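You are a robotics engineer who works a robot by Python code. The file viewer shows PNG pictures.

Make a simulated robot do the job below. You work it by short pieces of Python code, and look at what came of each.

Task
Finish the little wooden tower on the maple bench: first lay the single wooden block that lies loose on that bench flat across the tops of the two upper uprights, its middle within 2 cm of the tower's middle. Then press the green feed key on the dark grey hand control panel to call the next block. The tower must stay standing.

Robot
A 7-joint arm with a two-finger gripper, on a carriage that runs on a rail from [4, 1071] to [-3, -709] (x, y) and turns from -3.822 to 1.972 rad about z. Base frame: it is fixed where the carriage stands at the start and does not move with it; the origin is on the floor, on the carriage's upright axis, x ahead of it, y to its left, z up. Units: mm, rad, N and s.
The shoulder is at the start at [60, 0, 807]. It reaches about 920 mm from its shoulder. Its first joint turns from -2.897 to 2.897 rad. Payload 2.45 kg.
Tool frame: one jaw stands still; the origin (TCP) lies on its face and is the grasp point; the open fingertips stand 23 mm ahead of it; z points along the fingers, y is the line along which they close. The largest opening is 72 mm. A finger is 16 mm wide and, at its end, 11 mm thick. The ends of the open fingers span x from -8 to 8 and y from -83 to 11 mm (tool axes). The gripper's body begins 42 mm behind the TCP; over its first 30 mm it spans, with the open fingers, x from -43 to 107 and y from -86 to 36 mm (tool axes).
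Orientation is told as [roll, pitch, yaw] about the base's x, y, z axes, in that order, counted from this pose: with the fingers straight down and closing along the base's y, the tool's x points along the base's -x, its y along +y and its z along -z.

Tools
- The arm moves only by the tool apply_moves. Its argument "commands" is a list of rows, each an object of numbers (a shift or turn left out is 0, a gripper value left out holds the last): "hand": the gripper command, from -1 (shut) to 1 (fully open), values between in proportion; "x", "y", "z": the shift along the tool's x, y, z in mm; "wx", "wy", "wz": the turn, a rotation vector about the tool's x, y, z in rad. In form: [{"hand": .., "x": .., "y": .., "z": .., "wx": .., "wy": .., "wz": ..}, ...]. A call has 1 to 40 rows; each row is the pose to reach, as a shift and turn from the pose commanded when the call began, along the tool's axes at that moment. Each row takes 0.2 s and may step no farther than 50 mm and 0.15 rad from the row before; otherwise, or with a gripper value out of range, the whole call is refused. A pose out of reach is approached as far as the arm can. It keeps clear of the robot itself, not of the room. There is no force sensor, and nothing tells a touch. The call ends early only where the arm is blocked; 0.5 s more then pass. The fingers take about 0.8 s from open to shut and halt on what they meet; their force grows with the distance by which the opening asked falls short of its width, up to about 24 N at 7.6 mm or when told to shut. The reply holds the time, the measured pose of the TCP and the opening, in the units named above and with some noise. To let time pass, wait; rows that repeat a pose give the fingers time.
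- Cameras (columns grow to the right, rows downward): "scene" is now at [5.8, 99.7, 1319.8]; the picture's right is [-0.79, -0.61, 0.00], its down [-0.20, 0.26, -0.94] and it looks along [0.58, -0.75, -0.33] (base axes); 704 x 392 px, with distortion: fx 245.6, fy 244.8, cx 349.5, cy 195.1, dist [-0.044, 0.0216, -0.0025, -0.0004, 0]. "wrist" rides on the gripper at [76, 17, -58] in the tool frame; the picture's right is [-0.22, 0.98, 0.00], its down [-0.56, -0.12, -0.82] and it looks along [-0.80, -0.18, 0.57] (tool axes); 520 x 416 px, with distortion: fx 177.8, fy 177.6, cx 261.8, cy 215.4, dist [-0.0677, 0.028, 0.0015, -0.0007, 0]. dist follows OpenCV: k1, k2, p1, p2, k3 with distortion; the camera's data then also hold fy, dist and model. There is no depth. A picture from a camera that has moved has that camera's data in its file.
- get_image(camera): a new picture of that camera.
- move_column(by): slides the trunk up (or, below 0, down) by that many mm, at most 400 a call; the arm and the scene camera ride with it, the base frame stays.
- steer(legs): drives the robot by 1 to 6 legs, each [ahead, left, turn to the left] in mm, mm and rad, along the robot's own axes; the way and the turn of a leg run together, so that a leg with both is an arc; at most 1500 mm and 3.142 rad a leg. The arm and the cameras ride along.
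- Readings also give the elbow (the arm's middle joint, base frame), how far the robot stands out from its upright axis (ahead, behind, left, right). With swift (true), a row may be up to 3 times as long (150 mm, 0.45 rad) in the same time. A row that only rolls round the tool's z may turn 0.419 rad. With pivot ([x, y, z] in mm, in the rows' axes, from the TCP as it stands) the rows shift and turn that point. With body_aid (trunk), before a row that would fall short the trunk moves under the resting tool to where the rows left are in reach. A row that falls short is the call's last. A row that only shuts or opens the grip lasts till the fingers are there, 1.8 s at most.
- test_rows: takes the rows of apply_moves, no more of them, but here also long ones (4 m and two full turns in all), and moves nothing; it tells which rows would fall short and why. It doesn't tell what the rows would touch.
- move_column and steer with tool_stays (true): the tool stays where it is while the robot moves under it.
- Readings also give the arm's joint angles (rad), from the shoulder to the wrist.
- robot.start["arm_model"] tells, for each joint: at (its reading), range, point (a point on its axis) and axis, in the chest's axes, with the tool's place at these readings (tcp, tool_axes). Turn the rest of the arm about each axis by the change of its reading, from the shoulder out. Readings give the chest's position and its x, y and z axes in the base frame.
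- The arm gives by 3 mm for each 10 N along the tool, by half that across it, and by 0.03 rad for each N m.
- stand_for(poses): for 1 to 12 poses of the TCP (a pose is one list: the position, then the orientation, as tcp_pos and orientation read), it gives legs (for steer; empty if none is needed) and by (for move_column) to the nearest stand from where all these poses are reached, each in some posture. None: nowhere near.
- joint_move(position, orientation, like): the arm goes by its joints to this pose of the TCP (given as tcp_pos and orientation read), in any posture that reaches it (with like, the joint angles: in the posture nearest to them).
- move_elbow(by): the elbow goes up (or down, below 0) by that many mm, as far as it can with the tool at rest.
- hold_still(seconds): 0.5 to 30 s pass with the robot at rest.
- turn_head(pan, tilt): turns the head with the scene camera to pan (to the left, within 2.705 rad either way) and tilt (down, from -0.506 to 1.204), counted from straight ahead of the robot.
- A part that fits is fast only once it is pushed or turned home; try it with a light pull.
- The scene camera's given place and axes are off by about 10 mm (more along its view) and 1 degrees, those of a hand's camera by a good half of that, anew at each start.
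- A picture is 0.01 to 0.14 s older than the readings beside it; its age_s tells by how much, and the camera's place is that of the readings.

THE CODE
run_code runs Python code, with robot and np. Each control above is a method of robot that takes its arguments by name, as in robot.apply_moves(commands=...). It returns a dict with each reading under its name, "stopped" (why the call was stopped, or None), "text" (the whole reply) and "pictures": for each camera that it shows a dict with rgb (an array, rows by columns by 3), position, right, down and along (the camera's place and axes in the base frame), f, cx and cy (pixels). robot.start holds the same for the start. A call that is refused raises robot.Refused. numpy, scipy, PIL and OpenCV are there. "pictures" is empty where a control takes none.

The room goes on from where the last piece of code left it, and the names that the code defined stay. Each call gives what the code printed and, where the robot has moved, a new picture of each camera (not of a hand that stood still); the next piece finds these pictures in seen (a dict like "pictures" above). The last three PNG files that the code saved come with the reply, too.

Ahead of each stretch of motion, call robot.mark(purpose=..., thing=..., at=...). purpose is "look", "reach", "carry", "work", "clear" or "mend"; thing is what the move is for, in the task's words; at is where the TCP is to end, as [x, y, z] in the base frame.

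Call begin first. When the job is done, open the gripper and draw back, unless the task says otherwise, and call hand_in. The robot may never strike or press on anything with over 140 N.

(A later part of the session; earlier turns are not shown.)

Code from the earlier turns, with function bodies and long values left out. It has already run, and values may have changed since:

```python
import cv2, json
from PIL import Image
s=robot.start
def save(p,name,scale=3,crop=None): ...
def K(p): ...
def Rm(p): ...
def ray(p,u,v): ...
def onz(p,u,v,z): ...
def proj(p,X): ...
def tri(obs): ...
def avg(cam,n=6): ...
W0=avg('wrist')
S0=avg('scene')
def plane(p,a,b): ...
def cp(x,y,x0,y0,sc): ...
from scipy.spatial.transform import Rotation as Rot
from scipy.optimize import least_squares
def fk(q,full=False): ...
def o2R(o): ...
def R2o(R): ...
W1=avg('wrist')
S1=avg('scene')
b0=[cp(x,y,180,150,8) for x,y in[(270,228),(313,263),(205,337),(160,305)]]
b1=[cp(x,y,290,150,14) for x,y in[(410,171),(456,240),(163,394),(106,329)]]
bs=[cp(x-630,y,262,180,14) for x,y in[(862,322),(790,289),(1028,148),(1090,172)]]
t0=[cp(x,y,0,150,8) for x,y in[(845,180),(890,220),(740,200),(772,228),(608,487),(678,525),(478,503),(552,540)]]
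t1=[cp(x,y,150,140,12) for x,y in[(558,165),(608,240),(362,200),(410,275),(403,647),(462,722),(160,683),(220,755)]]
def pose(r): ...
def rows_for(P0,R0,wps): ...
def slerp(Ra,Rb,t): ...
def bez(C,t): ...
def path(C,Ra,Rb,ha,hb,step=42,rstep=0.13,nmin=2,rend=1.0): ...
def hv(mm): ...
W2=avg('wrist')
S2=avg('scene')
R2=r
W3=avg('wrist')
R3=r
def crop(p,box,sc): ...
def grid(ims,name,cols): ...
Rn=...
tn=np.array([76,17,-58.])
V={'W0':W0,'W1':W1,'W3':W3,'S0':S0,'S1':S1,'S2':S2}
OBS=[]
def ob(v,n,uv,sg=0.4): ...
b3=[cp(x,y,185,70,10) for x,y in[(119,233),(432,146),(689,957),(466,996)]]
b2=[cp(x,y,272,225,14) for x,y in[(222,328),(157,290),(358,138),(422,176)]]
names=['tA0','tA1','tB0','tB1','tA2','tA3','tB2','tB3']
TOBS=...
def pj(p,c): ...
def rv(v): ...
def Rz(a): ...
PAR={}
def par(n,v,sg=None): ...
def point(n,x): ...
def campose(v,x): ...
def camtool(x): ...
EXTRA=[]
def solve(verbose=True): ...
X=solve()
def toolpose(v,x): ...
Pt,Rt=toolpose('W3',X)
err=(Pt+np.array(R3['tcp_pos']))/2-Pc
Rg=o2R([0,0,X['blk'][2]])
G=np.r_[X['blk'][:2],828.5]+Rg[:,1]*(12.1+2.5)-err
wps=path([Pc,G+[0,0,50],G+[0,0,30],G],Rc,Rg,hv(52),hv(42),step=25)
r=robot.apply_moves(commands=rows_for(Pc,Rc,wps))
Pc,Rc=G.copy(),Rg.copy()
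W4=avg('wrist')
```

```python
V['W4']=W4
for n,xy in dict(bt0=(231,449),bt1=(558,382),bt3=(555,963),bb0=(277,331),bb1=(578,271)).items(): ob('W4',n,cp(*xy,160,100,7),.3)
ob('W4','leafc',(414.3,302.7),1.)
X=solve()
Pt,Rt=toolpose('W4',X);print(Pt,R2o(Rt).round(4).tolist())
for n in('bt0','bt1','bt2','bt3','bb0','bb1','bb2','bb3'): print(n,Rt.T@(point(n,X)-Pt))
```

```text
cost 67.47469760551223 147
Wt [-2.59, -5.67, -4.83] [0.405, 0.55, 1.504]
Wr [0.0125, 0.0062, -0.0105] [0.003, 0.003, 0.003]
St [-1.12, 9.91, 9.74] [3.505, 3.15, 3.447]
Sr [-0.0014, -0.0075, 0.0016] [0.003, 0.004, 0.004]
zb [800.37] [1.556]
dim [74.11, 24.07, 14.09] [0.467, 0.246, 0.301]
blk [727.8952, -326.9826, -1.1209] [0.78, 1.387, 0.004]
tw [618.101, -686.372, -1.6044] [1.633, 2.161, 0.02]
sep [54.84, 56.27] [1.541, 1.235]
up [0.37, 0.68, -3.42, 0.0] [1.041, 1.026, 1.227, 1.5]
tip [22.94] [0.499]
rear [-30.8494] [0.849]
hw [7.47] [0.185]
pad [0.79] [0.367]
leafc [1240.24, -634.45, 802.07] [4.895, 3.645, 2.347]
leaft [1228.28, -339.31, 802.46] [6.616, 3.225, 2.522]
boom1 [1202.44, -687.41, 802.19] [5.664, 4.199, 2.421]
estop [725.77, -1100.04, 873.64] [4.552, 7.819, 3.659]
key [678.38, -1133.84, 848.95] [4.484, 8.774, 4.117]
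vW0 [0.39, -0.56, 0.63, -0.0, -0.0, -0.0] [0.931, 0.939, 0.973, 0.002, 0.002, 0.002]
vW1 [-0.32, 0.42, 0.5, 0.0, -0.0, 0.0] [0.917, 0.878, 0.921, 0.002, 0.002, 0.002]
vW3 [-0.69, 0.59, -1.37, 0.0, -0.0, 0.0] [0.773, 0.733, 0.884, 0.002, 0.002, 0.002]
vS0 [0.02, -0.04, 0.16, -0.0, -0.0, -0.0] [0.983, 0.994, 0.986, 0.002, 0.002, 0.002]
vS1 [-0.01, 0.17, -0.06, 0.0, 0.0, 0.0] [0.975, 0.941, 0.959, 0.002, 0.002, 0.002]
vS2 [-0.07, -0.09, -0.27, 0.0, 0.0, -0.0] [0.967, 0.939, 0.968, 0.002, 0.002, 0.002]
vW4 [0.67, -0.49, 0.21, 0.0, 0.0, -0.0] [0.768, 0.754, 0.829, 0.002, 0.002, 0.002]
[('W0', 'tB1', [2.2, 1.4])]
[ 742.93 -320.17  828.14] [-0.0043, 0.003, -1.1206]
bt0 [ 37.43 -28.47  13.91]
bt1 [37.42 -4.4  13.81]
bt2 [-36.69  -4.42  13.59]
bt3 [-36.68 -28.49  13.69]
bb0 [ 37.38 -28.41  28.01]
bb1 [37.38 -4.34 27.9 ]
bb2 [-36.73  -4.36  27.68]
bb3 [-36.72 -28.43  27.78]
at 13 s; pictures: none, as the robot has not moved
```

```python
G2=Pc+Rc@np.array([0,-3.5,2.0])
robot.mark(purpose='reach',thing='loose wooden block',at=G2.round().tolist())
r=robot.apply_moves(commands=rows_for(Pc,Rc,[(G2,Rc,hv(30)),(G2,Rc,-1)]));print(r['text'])
Pc=G2.copy();R5=r
W5=avg('wrist',3)
if 19<r['opening']<27:
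    Rp=o2R([0,0,-1.60]);Lf=np.array([700,-325,1035.])
    wps=path([Pc,Pc+[0,0,90],Lf+[10,0,-60],Lf],Rc,Rp,-1,-1,step=40)
    robot.mark(purpose='carry',thing='loose wooden block',at=[630,-686,990])
    r=robot.apply_moves(commands=rows_for(Pc,Rc,wps));print(r['text'])
    Pc,Rc=Lf.copy(),Rp.copy();R6=r
    W6=avg('wrist');S6=avg('scene')
    grid([crop(W5,(160,100,320,260),5),crop(W6,(160,100,320,260),5)],'a.png',2)
    save(W6,'b.png',3)
```

```text
time: 13.2
tcp_pos: [737.4, -323.1, 826.7]
orientation: [-0.004, 0.002, -1.12]
opening: 24.0
joint angles: [-0.11, 1.155, -0.202, 0.984, -0.113, 1.203, 0.7]
elbow: [442.2, -306.6, 1147.4]
joints allow a turn about the tool's z of: [2.967, -4.014]
trunk travel left (down, up): [-500.0, 90.0]
robot x, y, heading: [-1.7, -338.4, -0.001]
stands out: [799.0, 228.0, 1619.0, 581.0]
chest position: [-0.9, -338.4, 1016.4]
chest axes: [[1.0, -0.0016, 0.0], [0.0016, 1.0, 0.0], [0.0, 0.0, 1.0]]
head pan, tilt: [-0.499, 0.599]
time: 15.2
tcp_pos: [700.1, -324.4, 1036.7]
orientation: [-0.002, 0.003, -1.598]
opening: 24.0
joint angles: [-0.192, 0.827, -0.368, 1.045, -0.18, 1.567, 0.995]
elbow: [380.1, -290.0, 1266.8]
joints allow a turn about the tool's z of: [3.142, -4.363]
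trunk travel left (down, up): [-500.0, 90.0]
robot x, y, heading: [-1.7, -338.3, -0.001]
stands out: [764.0, 228.0, 1619.0, 581.0]
chest position: [-0.8, -338.4, 1016.4]
chest axes: [[1.0, -0.0015, -0.0001], [0.0015, 1.0, 0.0], [0.0001, 0.0, 1.0]]
head pan, tilt: [-0.499, 0.599]
at 15 s; pictures: scene, wrist, a.png, b.png
```

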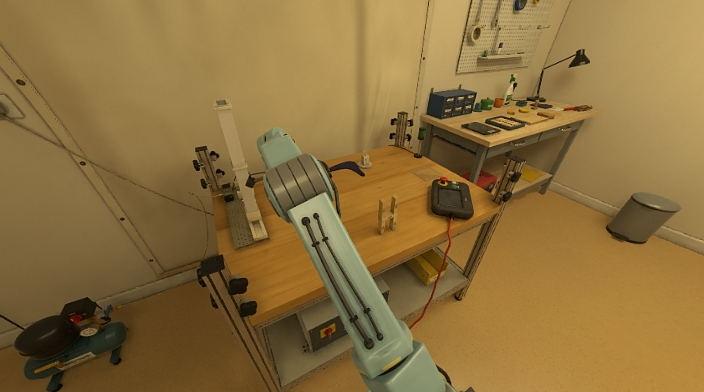

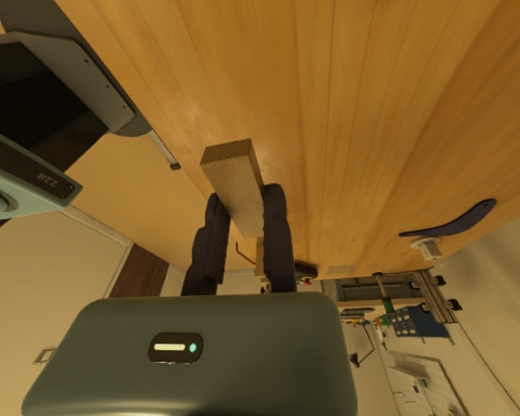

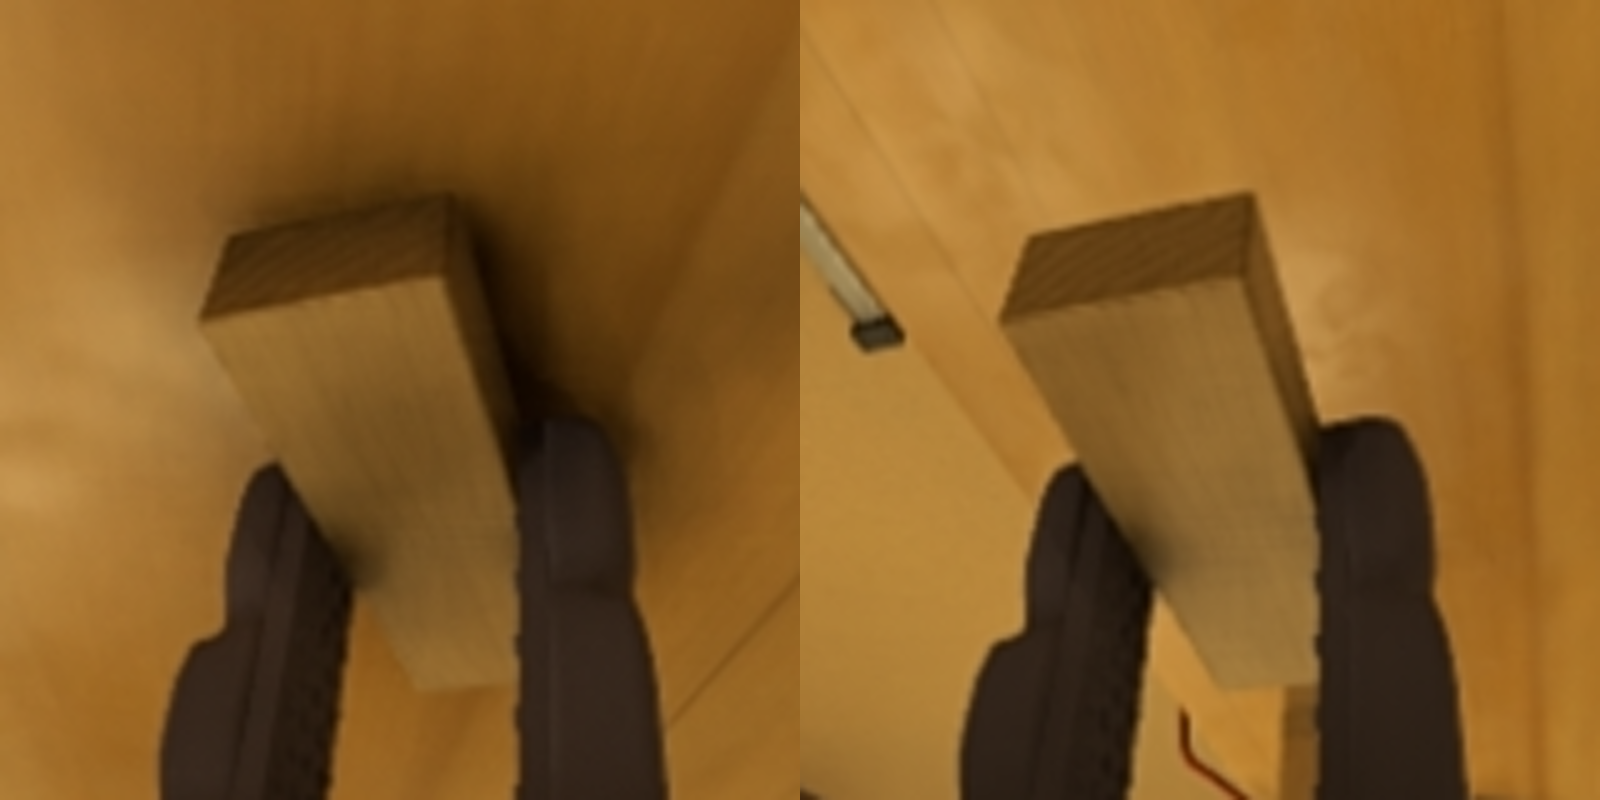

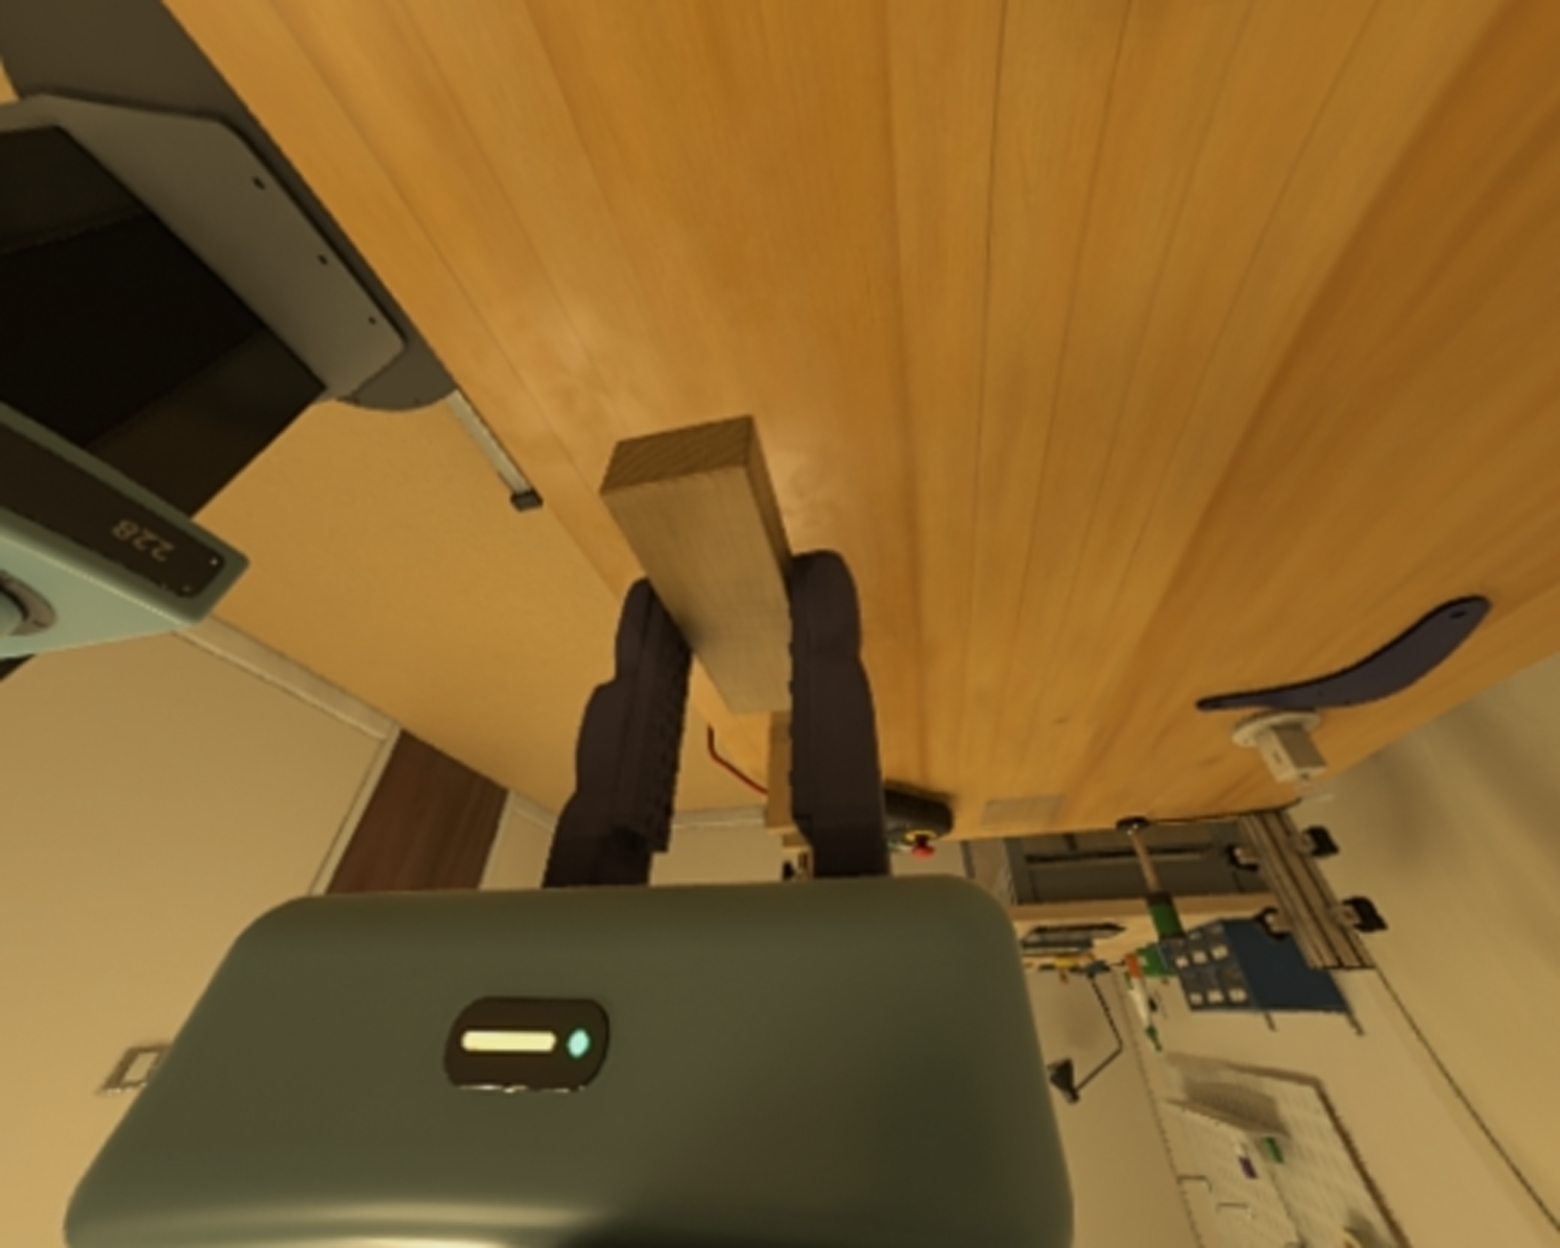

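```python
robot.mark(purpose='carry',thing='loose wooden block',at=[630,-686,990])
r=robot.steer(legs=[[-1,-365,0]]);print(r['text']);R7=r
W7=avg('wrist');S7=avg('scene')
save(W7,'a.png',7,(100,90,300,260));save(S7,'b.png',2)
```

```text
time: 17.7
tcp_pos: [696.9, -683.5, 1036.8]
orientation: [-0.002, 0.003, -1.6]
opening: 24.0
joint angles: [-0.192, 0.829, -0.368, 1.045, -0.18, 1.566, 0.995]
elbow: [377.9, -650.0, 1264.6]
trunk travel left (down, up): [-500.0, 90.0]
robot x, y, heading: [-4.4, -695.3, -0.007]
stands out: [764.0, 228.0, 1977.0, 224.0]
chest position: [-3.2, -695.7, 1016.4]
chest axes: [[1.0, -0.0046, 0.0], [0.0046, 1.0, 0.0001], [0.0, -0.0001, 1.0]]
head pan, tilt: [-0.499, 0.599]
at 18 s; pictures: scene, wrist, a.png, b.png
```

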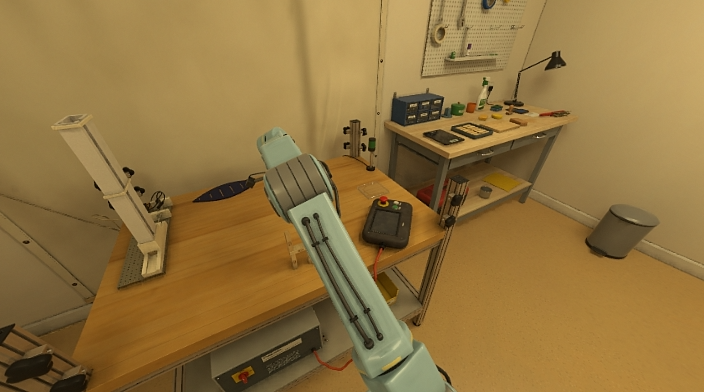

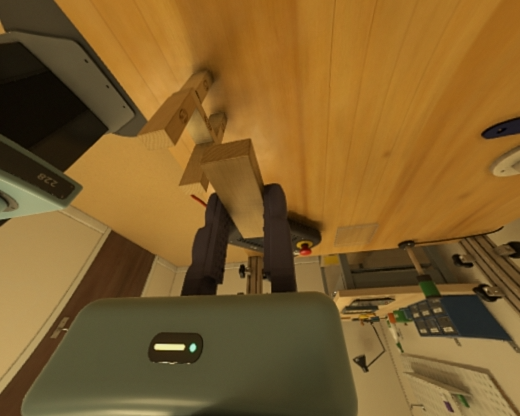

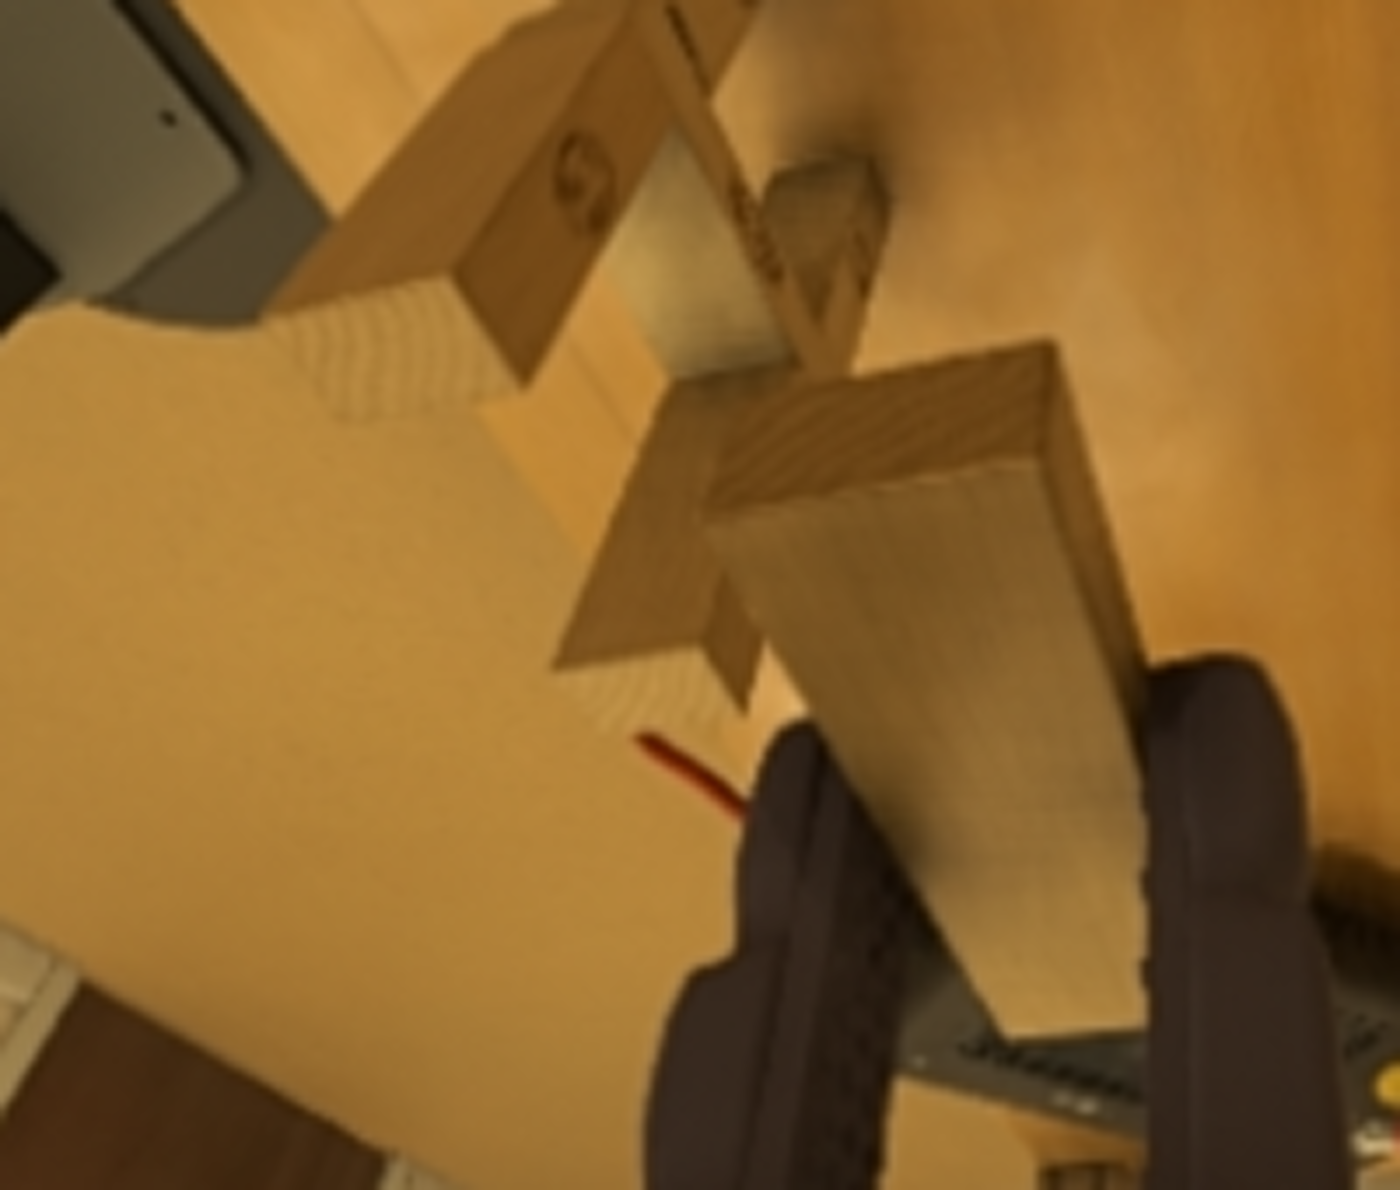

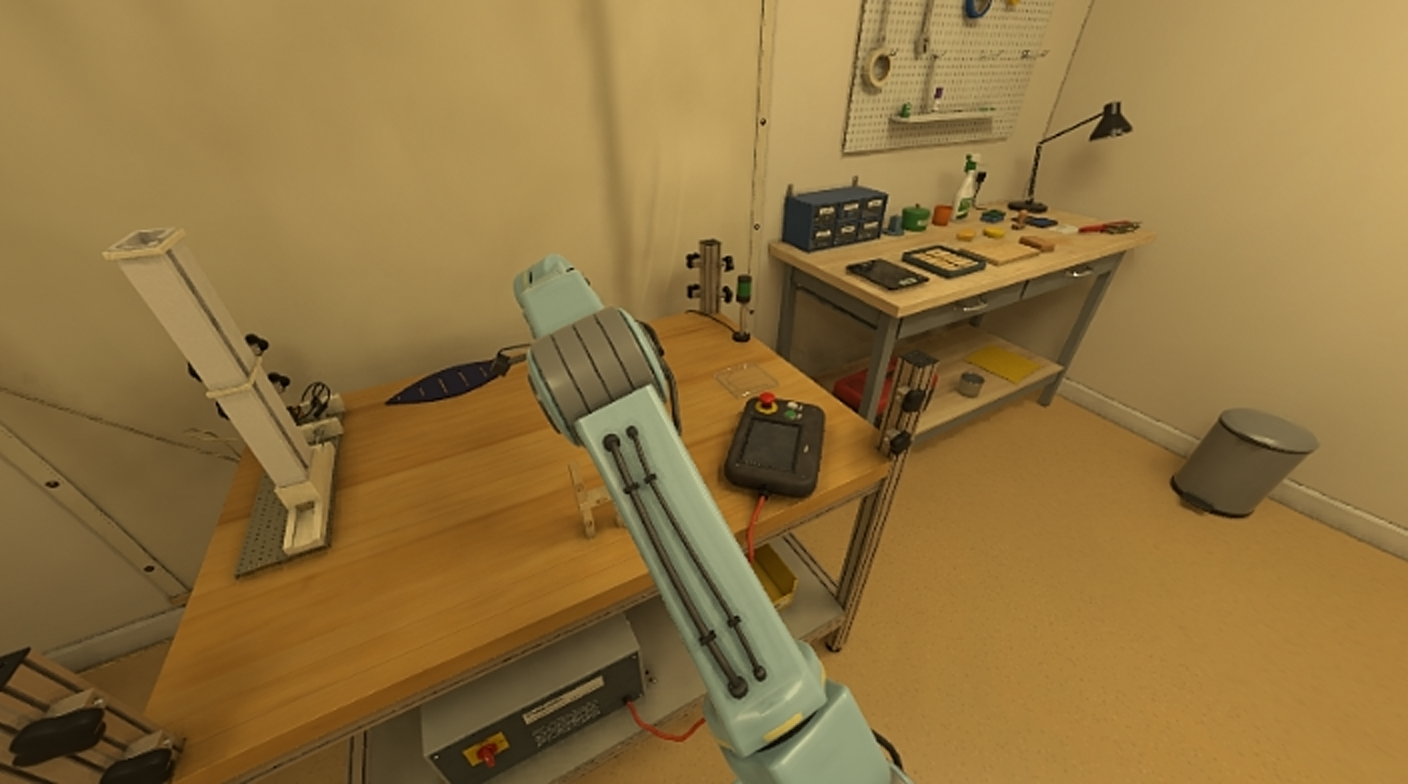

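```python
grid([crop(W7,(130,60,235,195),8),crop(W7,(195,130,275,245),9)],'a.png',2)
grid([crop(W7,(270,210,340,265),11),crop(S7,(360,190,420,245),11)],'b.png',2)
```

```text
at 18 s; pictures: a.png, b.png
```

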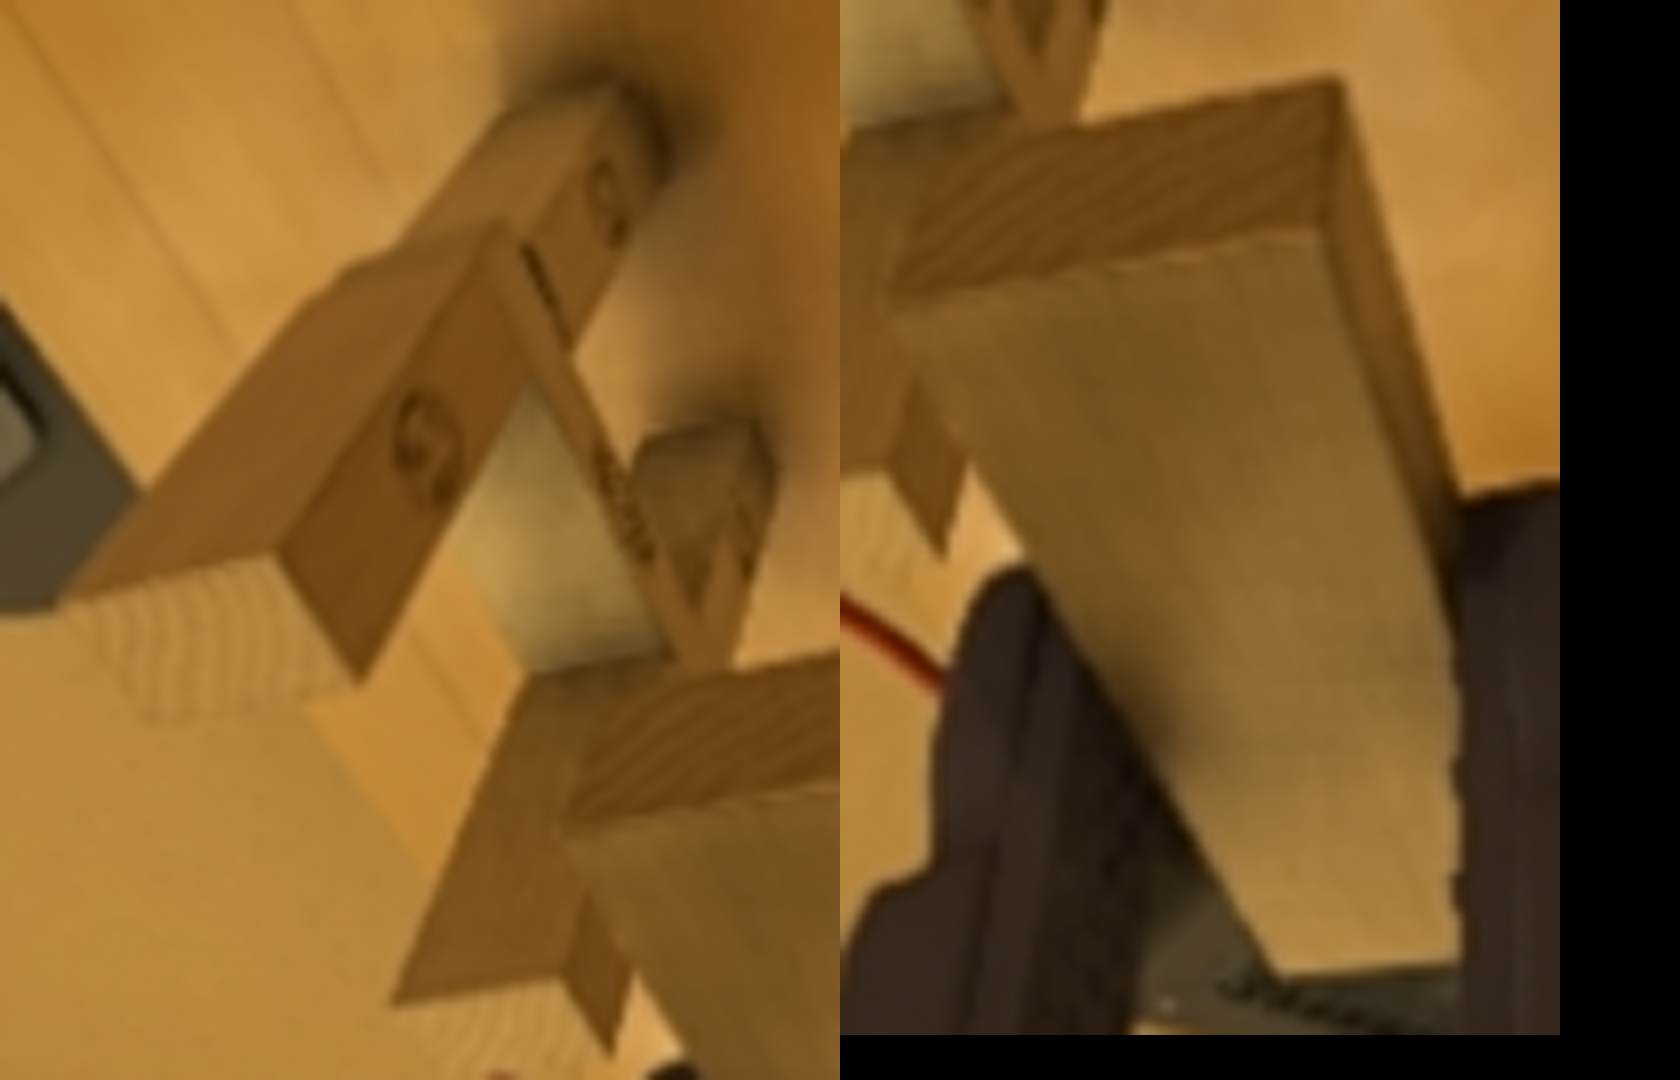

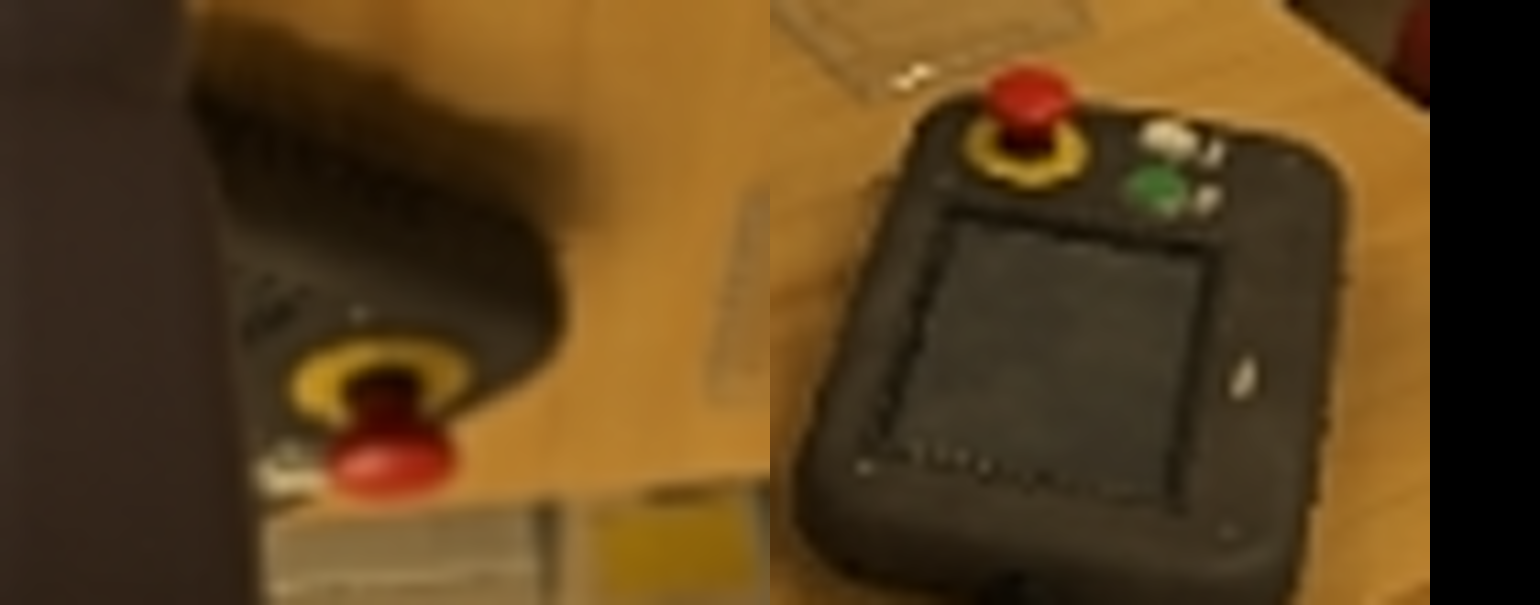

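```python
V['W7']=W7;V['S7']=S7
par('uA',[620,-655,-1.6]);par('uB',[620,-711,-1.6]);par('lA',[620,-657,-1.6]);par('lB',[620,-713,-1.6]);par('zt',963)
par('hb',[0,-12,19,0,0,0],[5,3,5,.05,.05,.05])
for k in('tw','sep','up'): PAR.pop(k,None)
def point(n,x):
    L,Wd,T=x['dim'];zb=x['zb'][0]
    if n[:2] in('bt','bb'):
        sx,sy=[(-1,-1),(-1,1),(1,1),(1,-1)][int(n[2])]
        return np.r_[x['blk'][:2],zb]+Rz(x['blk'][2])@[sx*L/2,sy*Wd/2,T if n[1]=='t' else 0]
    if n[0]=='t' and n[1] in 'AB':
        k=int(n[2]);top=k in(2,3,6,7);q=x[('u' if top else 'l')+n[1]]
        return np.r_[q[:2],x['zt'][0] if top else zb]+Rz(q[2])@[(-T/2 if k<4 else T/2),(-1 if k%2==0 else 1)*Wd/2,0]
    return x[n]
def held(n,x):
    L,Wd,T=x['dim'];sx,sy=[(1,-1),(1,1),(-1,1),(-1,-1)][int(n[2])]
    return x['hb'][:3]+rv(x['hb'][3:])@[sx*L/2,sy*Wd/2,-T/2 if n[1]=='t' else T/2]
HOBS=[('bt0',cp(886-840,312,195,130,9),.4),('bt1',cp(1321-840,229,195,130,9),.3),('bt3',cp(1280-840,978,195,130,9),.3),('bb1',cp(1341-840,72,195,130,9),.3),('bb0',cp(1033-800,237,160,100,5),.4)]
def fheld(x):
    o,R=camtool(x);return np.concatenate([(pj(W0,R.T@(held(n,x)-o))-uv)/sg for n,uv,sg in HOBS]+[[(x['hb'][1]+x['dim'][1]/2)/.5,(x['dim'][1]-24.2)/.4]])
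EXTRA.append(fheld)
EXTRA.append(lambda x:np.array([(x['zt'][0]-x['zb'][0]-2*x['dim'][0]-x['dim'][2])/.7,(x['uA'][2]-x['lA'][2])/.06,(x['uB'][2]-x['lB'][2])/.06]))
for n,xy,sg in[('tA2',(56,606),.5),('tA3',(273,553),.3),('tA7',(361,688),.3),('tA6',(157,727),.7),('tB2',(390,1005),.3),('tB3',(560,977),.3),('tB7',(613,1060),.3),('tA0',(503,112),.6),('tA1',(617,80),.6),('tA5',(668,168),.8),('tB0',(643,440),.6),('tB1',(753,416),.6),('tB5',(780,472),.8)]:
    ob('W7',n,cp(*xy,130,60,8),sg)
ob('W7','estop',cp(392,462,270,210,11),.5);ob('S7','estop',cp(1030-770,93,360,190,11),.5);ob('S7','key',cp(1157-770,185,360,190,11),.5)
OBS[:]=[o for o in OBS if not(o[0]=='W0' and o[1]=='tB1')]
X=solve()
Pt,Rt=toolpose('W7',X);print(Pt,R2o(Rt).round(4).tolist())
print(X['hb'].tolist(),X['uA'].tolist(),X['uB'].tolist())
```

```text
cost 86.9494500028982 182
Wt [-2.27, -5.69, -5.71] [0.329, 0.517, 1.073]
Wr [0.0108, 0.0053, -0.0084] [0.002, 0.003, 0.002]
St [-2.13, 10.92, 8.49] [3.282, 3.112, 2.93]
Sr [-0.0007, -0.0063, 0.0042] [0.003, 0.004, 0.003]
zb [801.03] [1.183]
dim [74.28, 24.1, 14.47] [0.389, 0.167, 0.187]
blk [727.822, -326.6002, -1.1233] [0.744, 1.034, 0.004]
tip [22.94] [0.496]
rear [-31.2492] [0.727]
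hw [7.5] [0.175]
pad [1.02] [0.285]
leafc [1240.61, -635.66, 803.43] [4.514, 3.287, 1.974]
leaft [1230.35, -340.16, 803.2] [6.493, 2.864, 2.296]
boom1 [1202.94, -688.8, 803.11] [5.329, 3.901, 2.157]
estop [725.47, -1102.78, 872.69] [2.411, 3.871, 2.297]
key [675.51, -1130.84, 850.31] [2.967, 5.166, 2.912]
vW0 [0.21, -0.48, 0.9, -0.0, -0.0, -0.0] [0.908, 0.907, 1.006, 0.002, 0.002, 0.001]
vW1 [-0.54, 0.67, 0.32, 0.0, 0.0, 0.0] [0.891, 0.864, 0.84, 0.002, 0.002, 0.002]
vW3 [-0.88, 0.48, -0.83, 0.0, 0.0, 0.0] [0.727, 0.67, 0.782, 0.002, 0.002, 0.002]
vS0 [0.01, -0.06, 0.17, -0.0, -0.0, -0.0] [0.981, 0.993, 0.985, 0.002, 0.002, 0.002]
vS1 [0.05, 0.18, 0.04, 0.0, -0.0, 0.0] [0.973, 0.931, 0.954, 0.002, 0.002, 0.002]
vS2 [-0.02, -0.09, -0.24, 0.0, 0.0, 0.0] [0.96, 0.936, 0.958, 0.002, 0.001, 0.002]
vW4 [0.54, -0.54, 0.77, 0.0, 0.0, -0.0] [0.727, 0.684, 0.788, 0.002, 0.002, 0.002]
uA [617.15, -653.58, -1.62] [0.965, 0.995, 0.012]
uB [616.16, -709.78, -1.62] [1.056, 1.129, 0.017]
lA [617.66, -657.34, -1.58] [1.117, 1.15, 0.032]
lB [616.58, -712.91, -1.59] [1.206, 1.262, 0.036]
zt [964.16] [1.073]
hb [0.6, -12.02, 18.97, -0.01, -0.01, 0.0] [0.782, 0.377, 0.88, 0.01, 0.006, 0.005]
vW7 [0.71, -0.18, -1.03, -0.0, -0.0, -0.0] [0.94, 0.832, 0.871, 0.002, 0.002, 0.002]
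vS7 [-0.11, 0.03, -0.15, 0.0, 0.0, -0.0] [0.978, 0.977, 0.976, 0.002, 0.002, 0.002]
[('W7', 'tA1', [1.3, -0.6]), ('W7', 'tB5', [0.1, 1.4])]
[ 698.79 -683.06 1035.87] [-0.0026, 0.0047, -1.6008]
[0.596675011249743, -12.021861124723236, 18.967336235004986, -0.009219290825869897, -0.011078701858420602, 0.00416182280166718] [617.1526170319889, -653.5818628656647, -1.615000709065821] [616.1565675538637, -709.775510659146, -1.6169479908417734]
at 18 s; pictures: none, as the robot has not moved
```

```python
Pn=0.7*Pt+0.3*np.array(R7['tcp_pos']);Rn_=o2R([-0.0023,0.0035,-1.600])
ctr=np.r_[(X['uA'][:2]+X['uB'][:2])/2+[0,-0.5],X['zt'][0]+X['dim'][2]/2]
Rpl=o2R([-0.002,0.002,-1.598])
Ppl=ctr-Rpl@X['hb'][:3];print(Pn,Ppl)
A=Ppl+[0,0,8]
wps=path([Pn,[A[0]+10,A[1],1034],A+[0,0,22],A],Rn_,Rpl,-1,-1,step=22)
print([w[0].round() for w in wps])
robot.mark(purpose='carry',thing='loose wooden block',at=Ppl.round().tolist())
r=robot.apply_moves(commands=rows_for(Pn,Rn_,wps));print(r['text']);R8=r
Pc,Rc=A.copy(),Rpl.copy()
W8=avg('wrist');S8=avg('scene')
save(W8,'a.png',7,(160,70,320,260));save(S8,'b.png',10,(260,190,350,280))
```

```text
[ 698.22 -683.19 1036.15] [ 628.69 -683.14  990.33]
[array([ 690., -683., 1036.]), array([ 672., -683., 1034.]), array([ 654., -683., 1030.]), array([ 638., -683., 1022.]), array([ 629., -683., 1006.]), array([ 629., -683.,  998.])]
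time: 19.3
tcp_pos: [627.4, -683.9, 998.1]
orientation: [-0.002, 0.002, -1.6]
opening: 24.0
joint angles: [-0.257, 0.675, -0.377, 1.478, -0.063, 1.223, 1.073]
elbow: [332.2, -639.0, 1309.4]
joints allow a turn about the tool's z of: [3.491, -4.712]
trunk travel left (down, up): [-500.0, 90.0]
robot x, y, heading: [-0.3, -693.4, -0.007]
stands out: [692.0, 228.0, 1977.0, 223.0]
chest position: [-3.1, -696.2, 1016.4]
chest axes: [[1.0, -0.0046, 0.0], [0.0046, 1.0, 0.0], [0.0, 0.0, 1.0]]
head pan, tilt: [-0.499, 0.599]
at 19 s; pictures: scene, wrist, a.png, b.png
```

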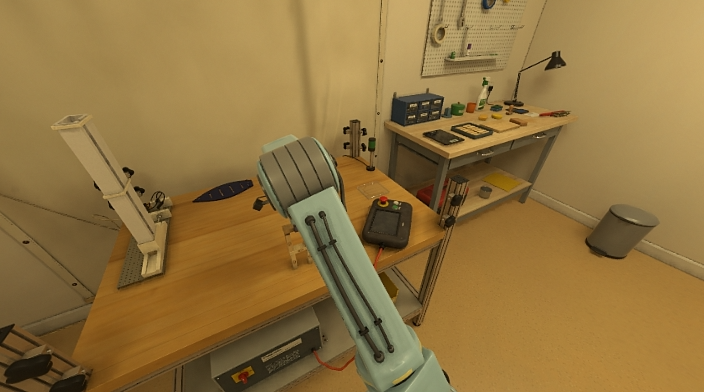

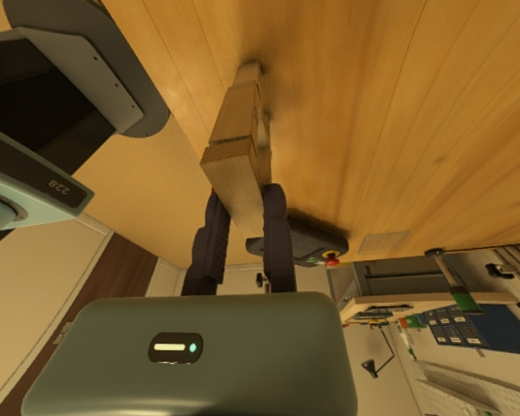

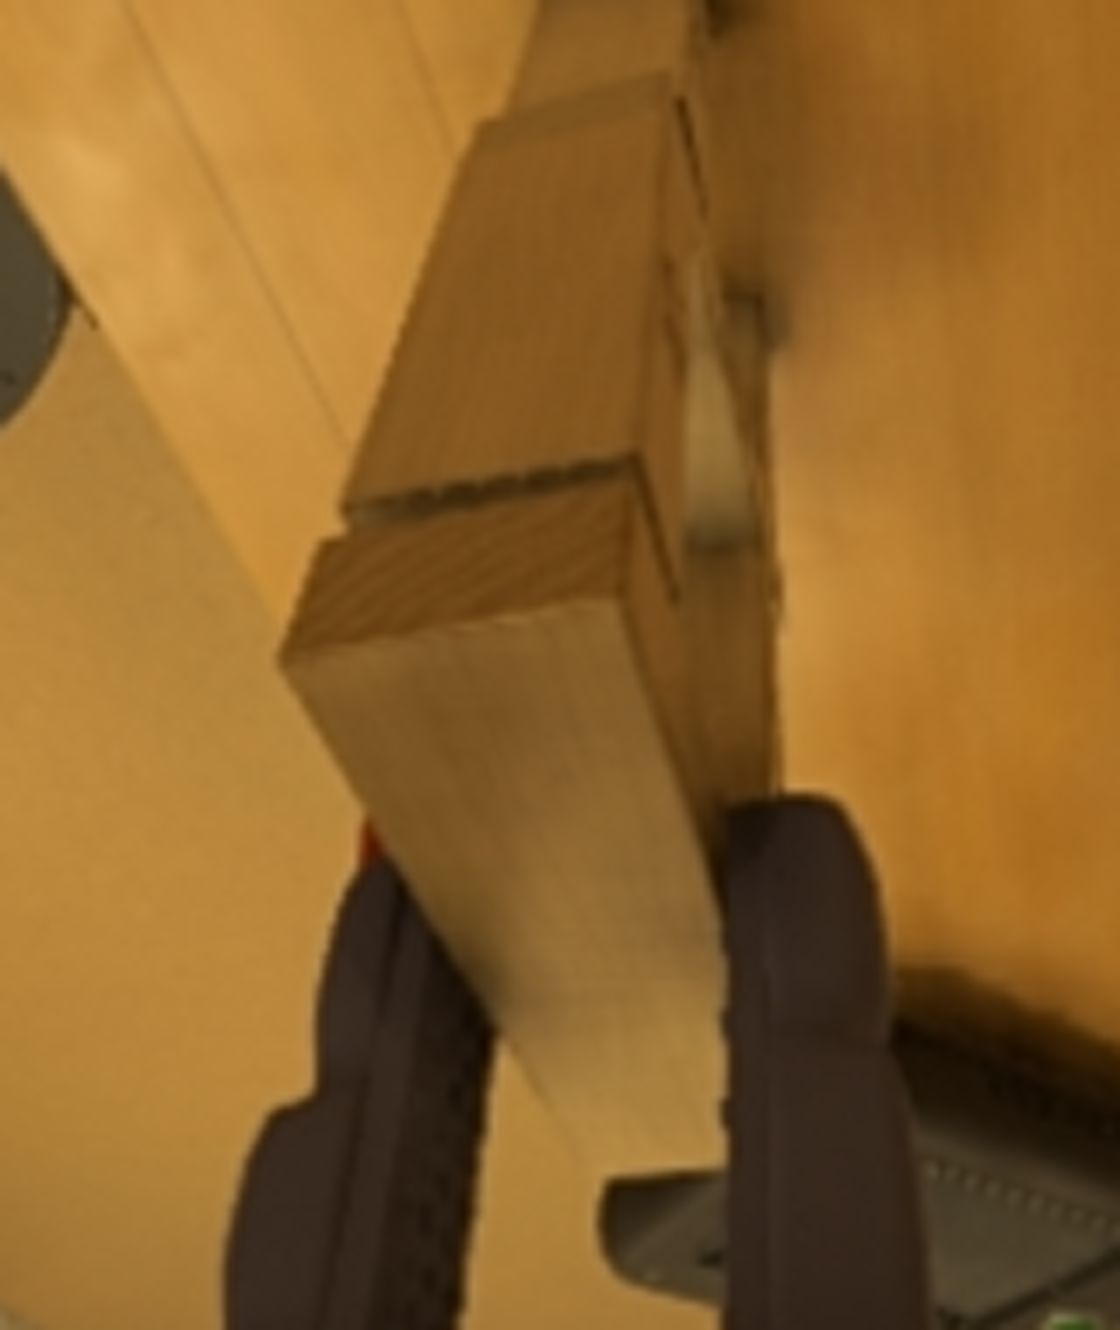

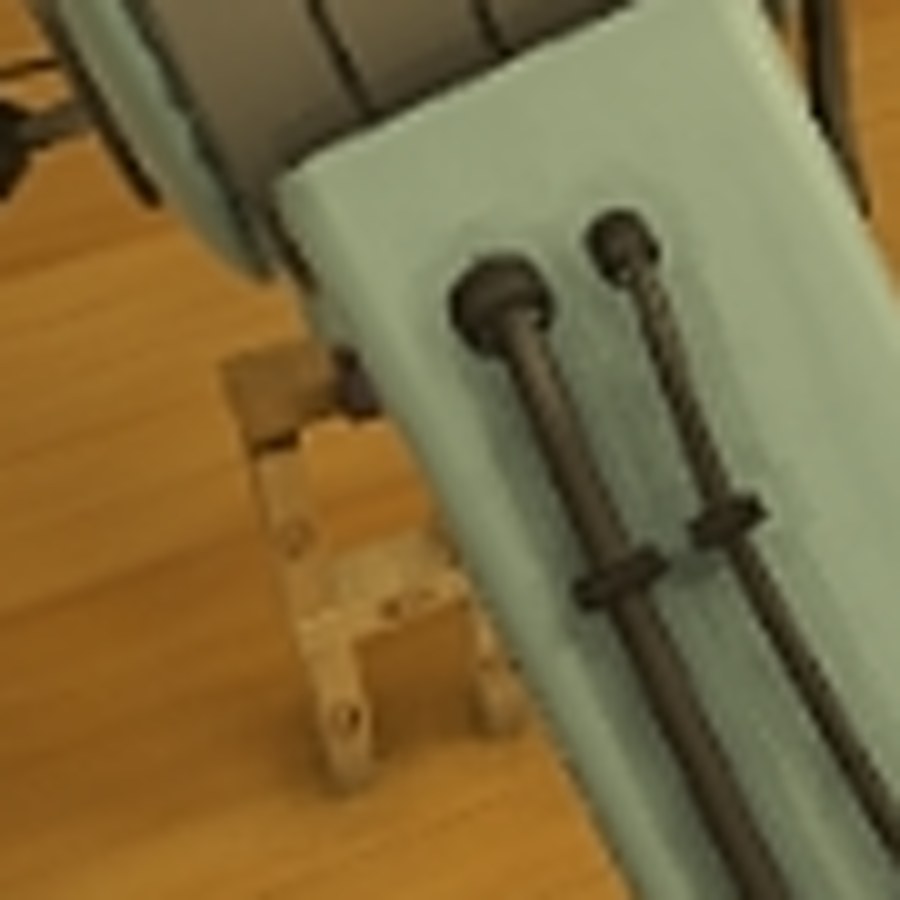

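```python
V['W8']=W8
for n,xy,sg in[('tA2',(340,509),.3),('tA3',(637,453),.3),('tA7',(680,600),.7),('tB1',(765,292),.8)]:
    ob('W8',n,cp(*xy,160,70,7),sg)
ob('W8','estop',(332.3,263),1.)
X=solve(False)
Pt,Rt=toolpose('W8',X);print(Pt,R2o(Rt).round(4).tolist(),X['zt'],X['uA'],X['uB'],X['hb'],X['dim'])
for n in('tA2','tA3','tA7','tA6','tB2','tB3','tB7','tB6'): print(n,Rt.T@(point(n,X)-Pt))
for n in('bb0','bb1','bb2','bb3'): print(n,held(n,X),(Pt+Rt@held(n,X))[2]-X['zt'][0])
save(W8,'a.png',14,(195,120,270,180))
```

```text
[ 628.54 -683.52  996.88] [-0.0024, 0.0052, -1.6006] [964.41] [ 617.08 -653.75   -1.61] [ 616.08 -709.97   -1.62] [  0.54 -12.03  19.01  -0.01  -0.01   0.  ] [74.38 24.15 14.41]
tA2 [ 36.62 -24.24  32.72]
tA3 [36.28 -0.09 32.66]
tA7 [21.87 -0.29 32.59]
tA6 [ 22.21 -24.44  32.64]
tB2 [-19.57 -23.53  32.42]
tB3 [-19.99   0.61  32.36]
tB7 [-34.4    0.36  32.29]
tB6 [-33.98 -23.78  32.35]
bb0 [ 37.69 -23.88  26.75] 5.976198780263076
bb1 [37.6   0.27 26.52] 6.150124366655064
bb2 [-36.77  -0.04  25.68] 6.59573543469503
bb3 [-36.68 -24.19  25.91] 6.421809848303042
at 19 s; pictures: a.png
```

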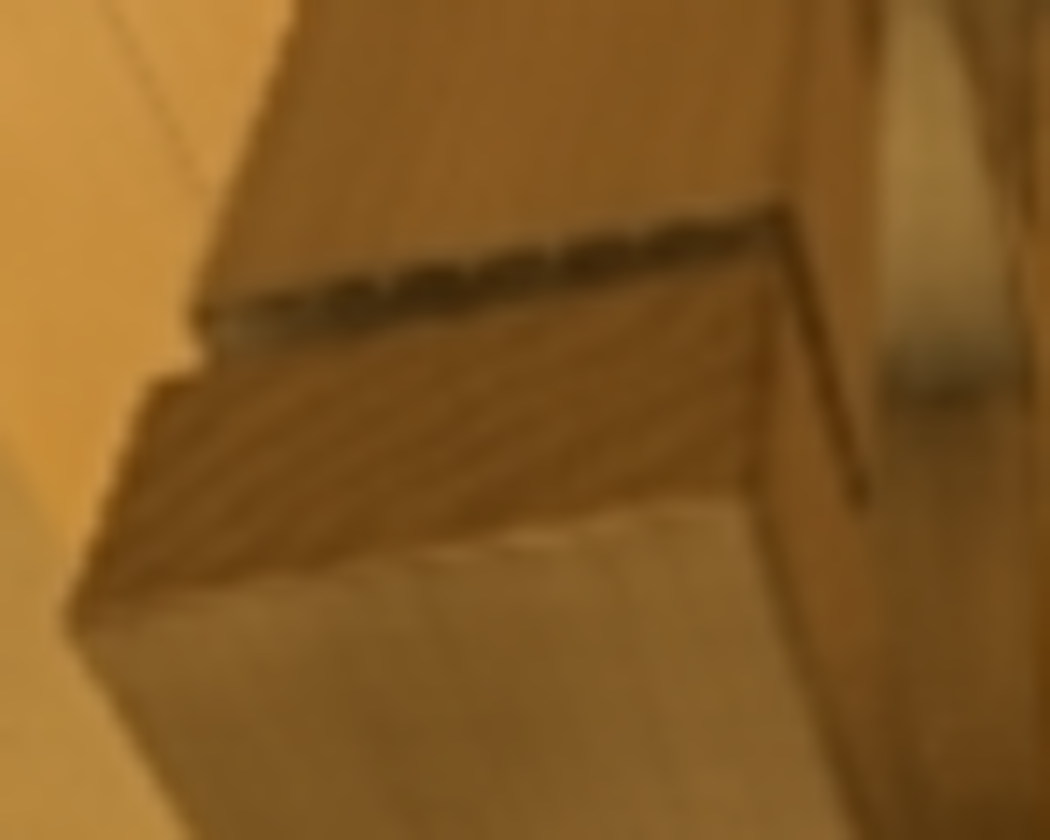

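```python
wps=[(Pc+[0,0,-d],Rc,-1) for d in(3,5.2,6.5)]
robot.mark(purpose='carry',thing='loose wooden block',at=wps[-1][0].round().tolist())
r=robot.apply_moves(commands=rows_for(Pc,Rc,wps));print(r['text']);R9=r
Pc=wps[-1][0].copy()
W9=avg('wrist');S9=avg('scene')
grid([crop(W8,(195,110,270,180),10),crop(W9,(195,110,270,180),10)],'a.png',2)
grid([crop(S8,(275,215,315,275),14),crop(S9,(275,215,315,275),14)],'b.png',2)
```

```text
time: 20.1
tcp_pos: [628.1, -683.6, 991.6]
orientation: [-0.003, 0.004, -1.601]
opening: 24.0
joint angles: [-0.257, 0.682, -0.375, 1.484, -0.056, 1.211, 1.075]
elbow: [334.6, -637.6, 1307.2]
joints allow a turn about the tool's z of: [3.491, -4.712]
trunk travel left (down, up): [-500.0, 90.0]
robot x, y, heading: [-0.3, -693.4, -0.007]
stands out: [693.0, 228.0, 1977.0, 223.0]
chest position: [-3.2, -696.2, 1016.4]
chest axes: [[1.0, -0.0046, 0.0], [0.0046, 1.0, 0.0], [0.0, 0.0, 1.0]]
head pan, tilt: [-0.499, 0.599]
at 20 s; pictures: scene, wrist, a.png, b.png
```

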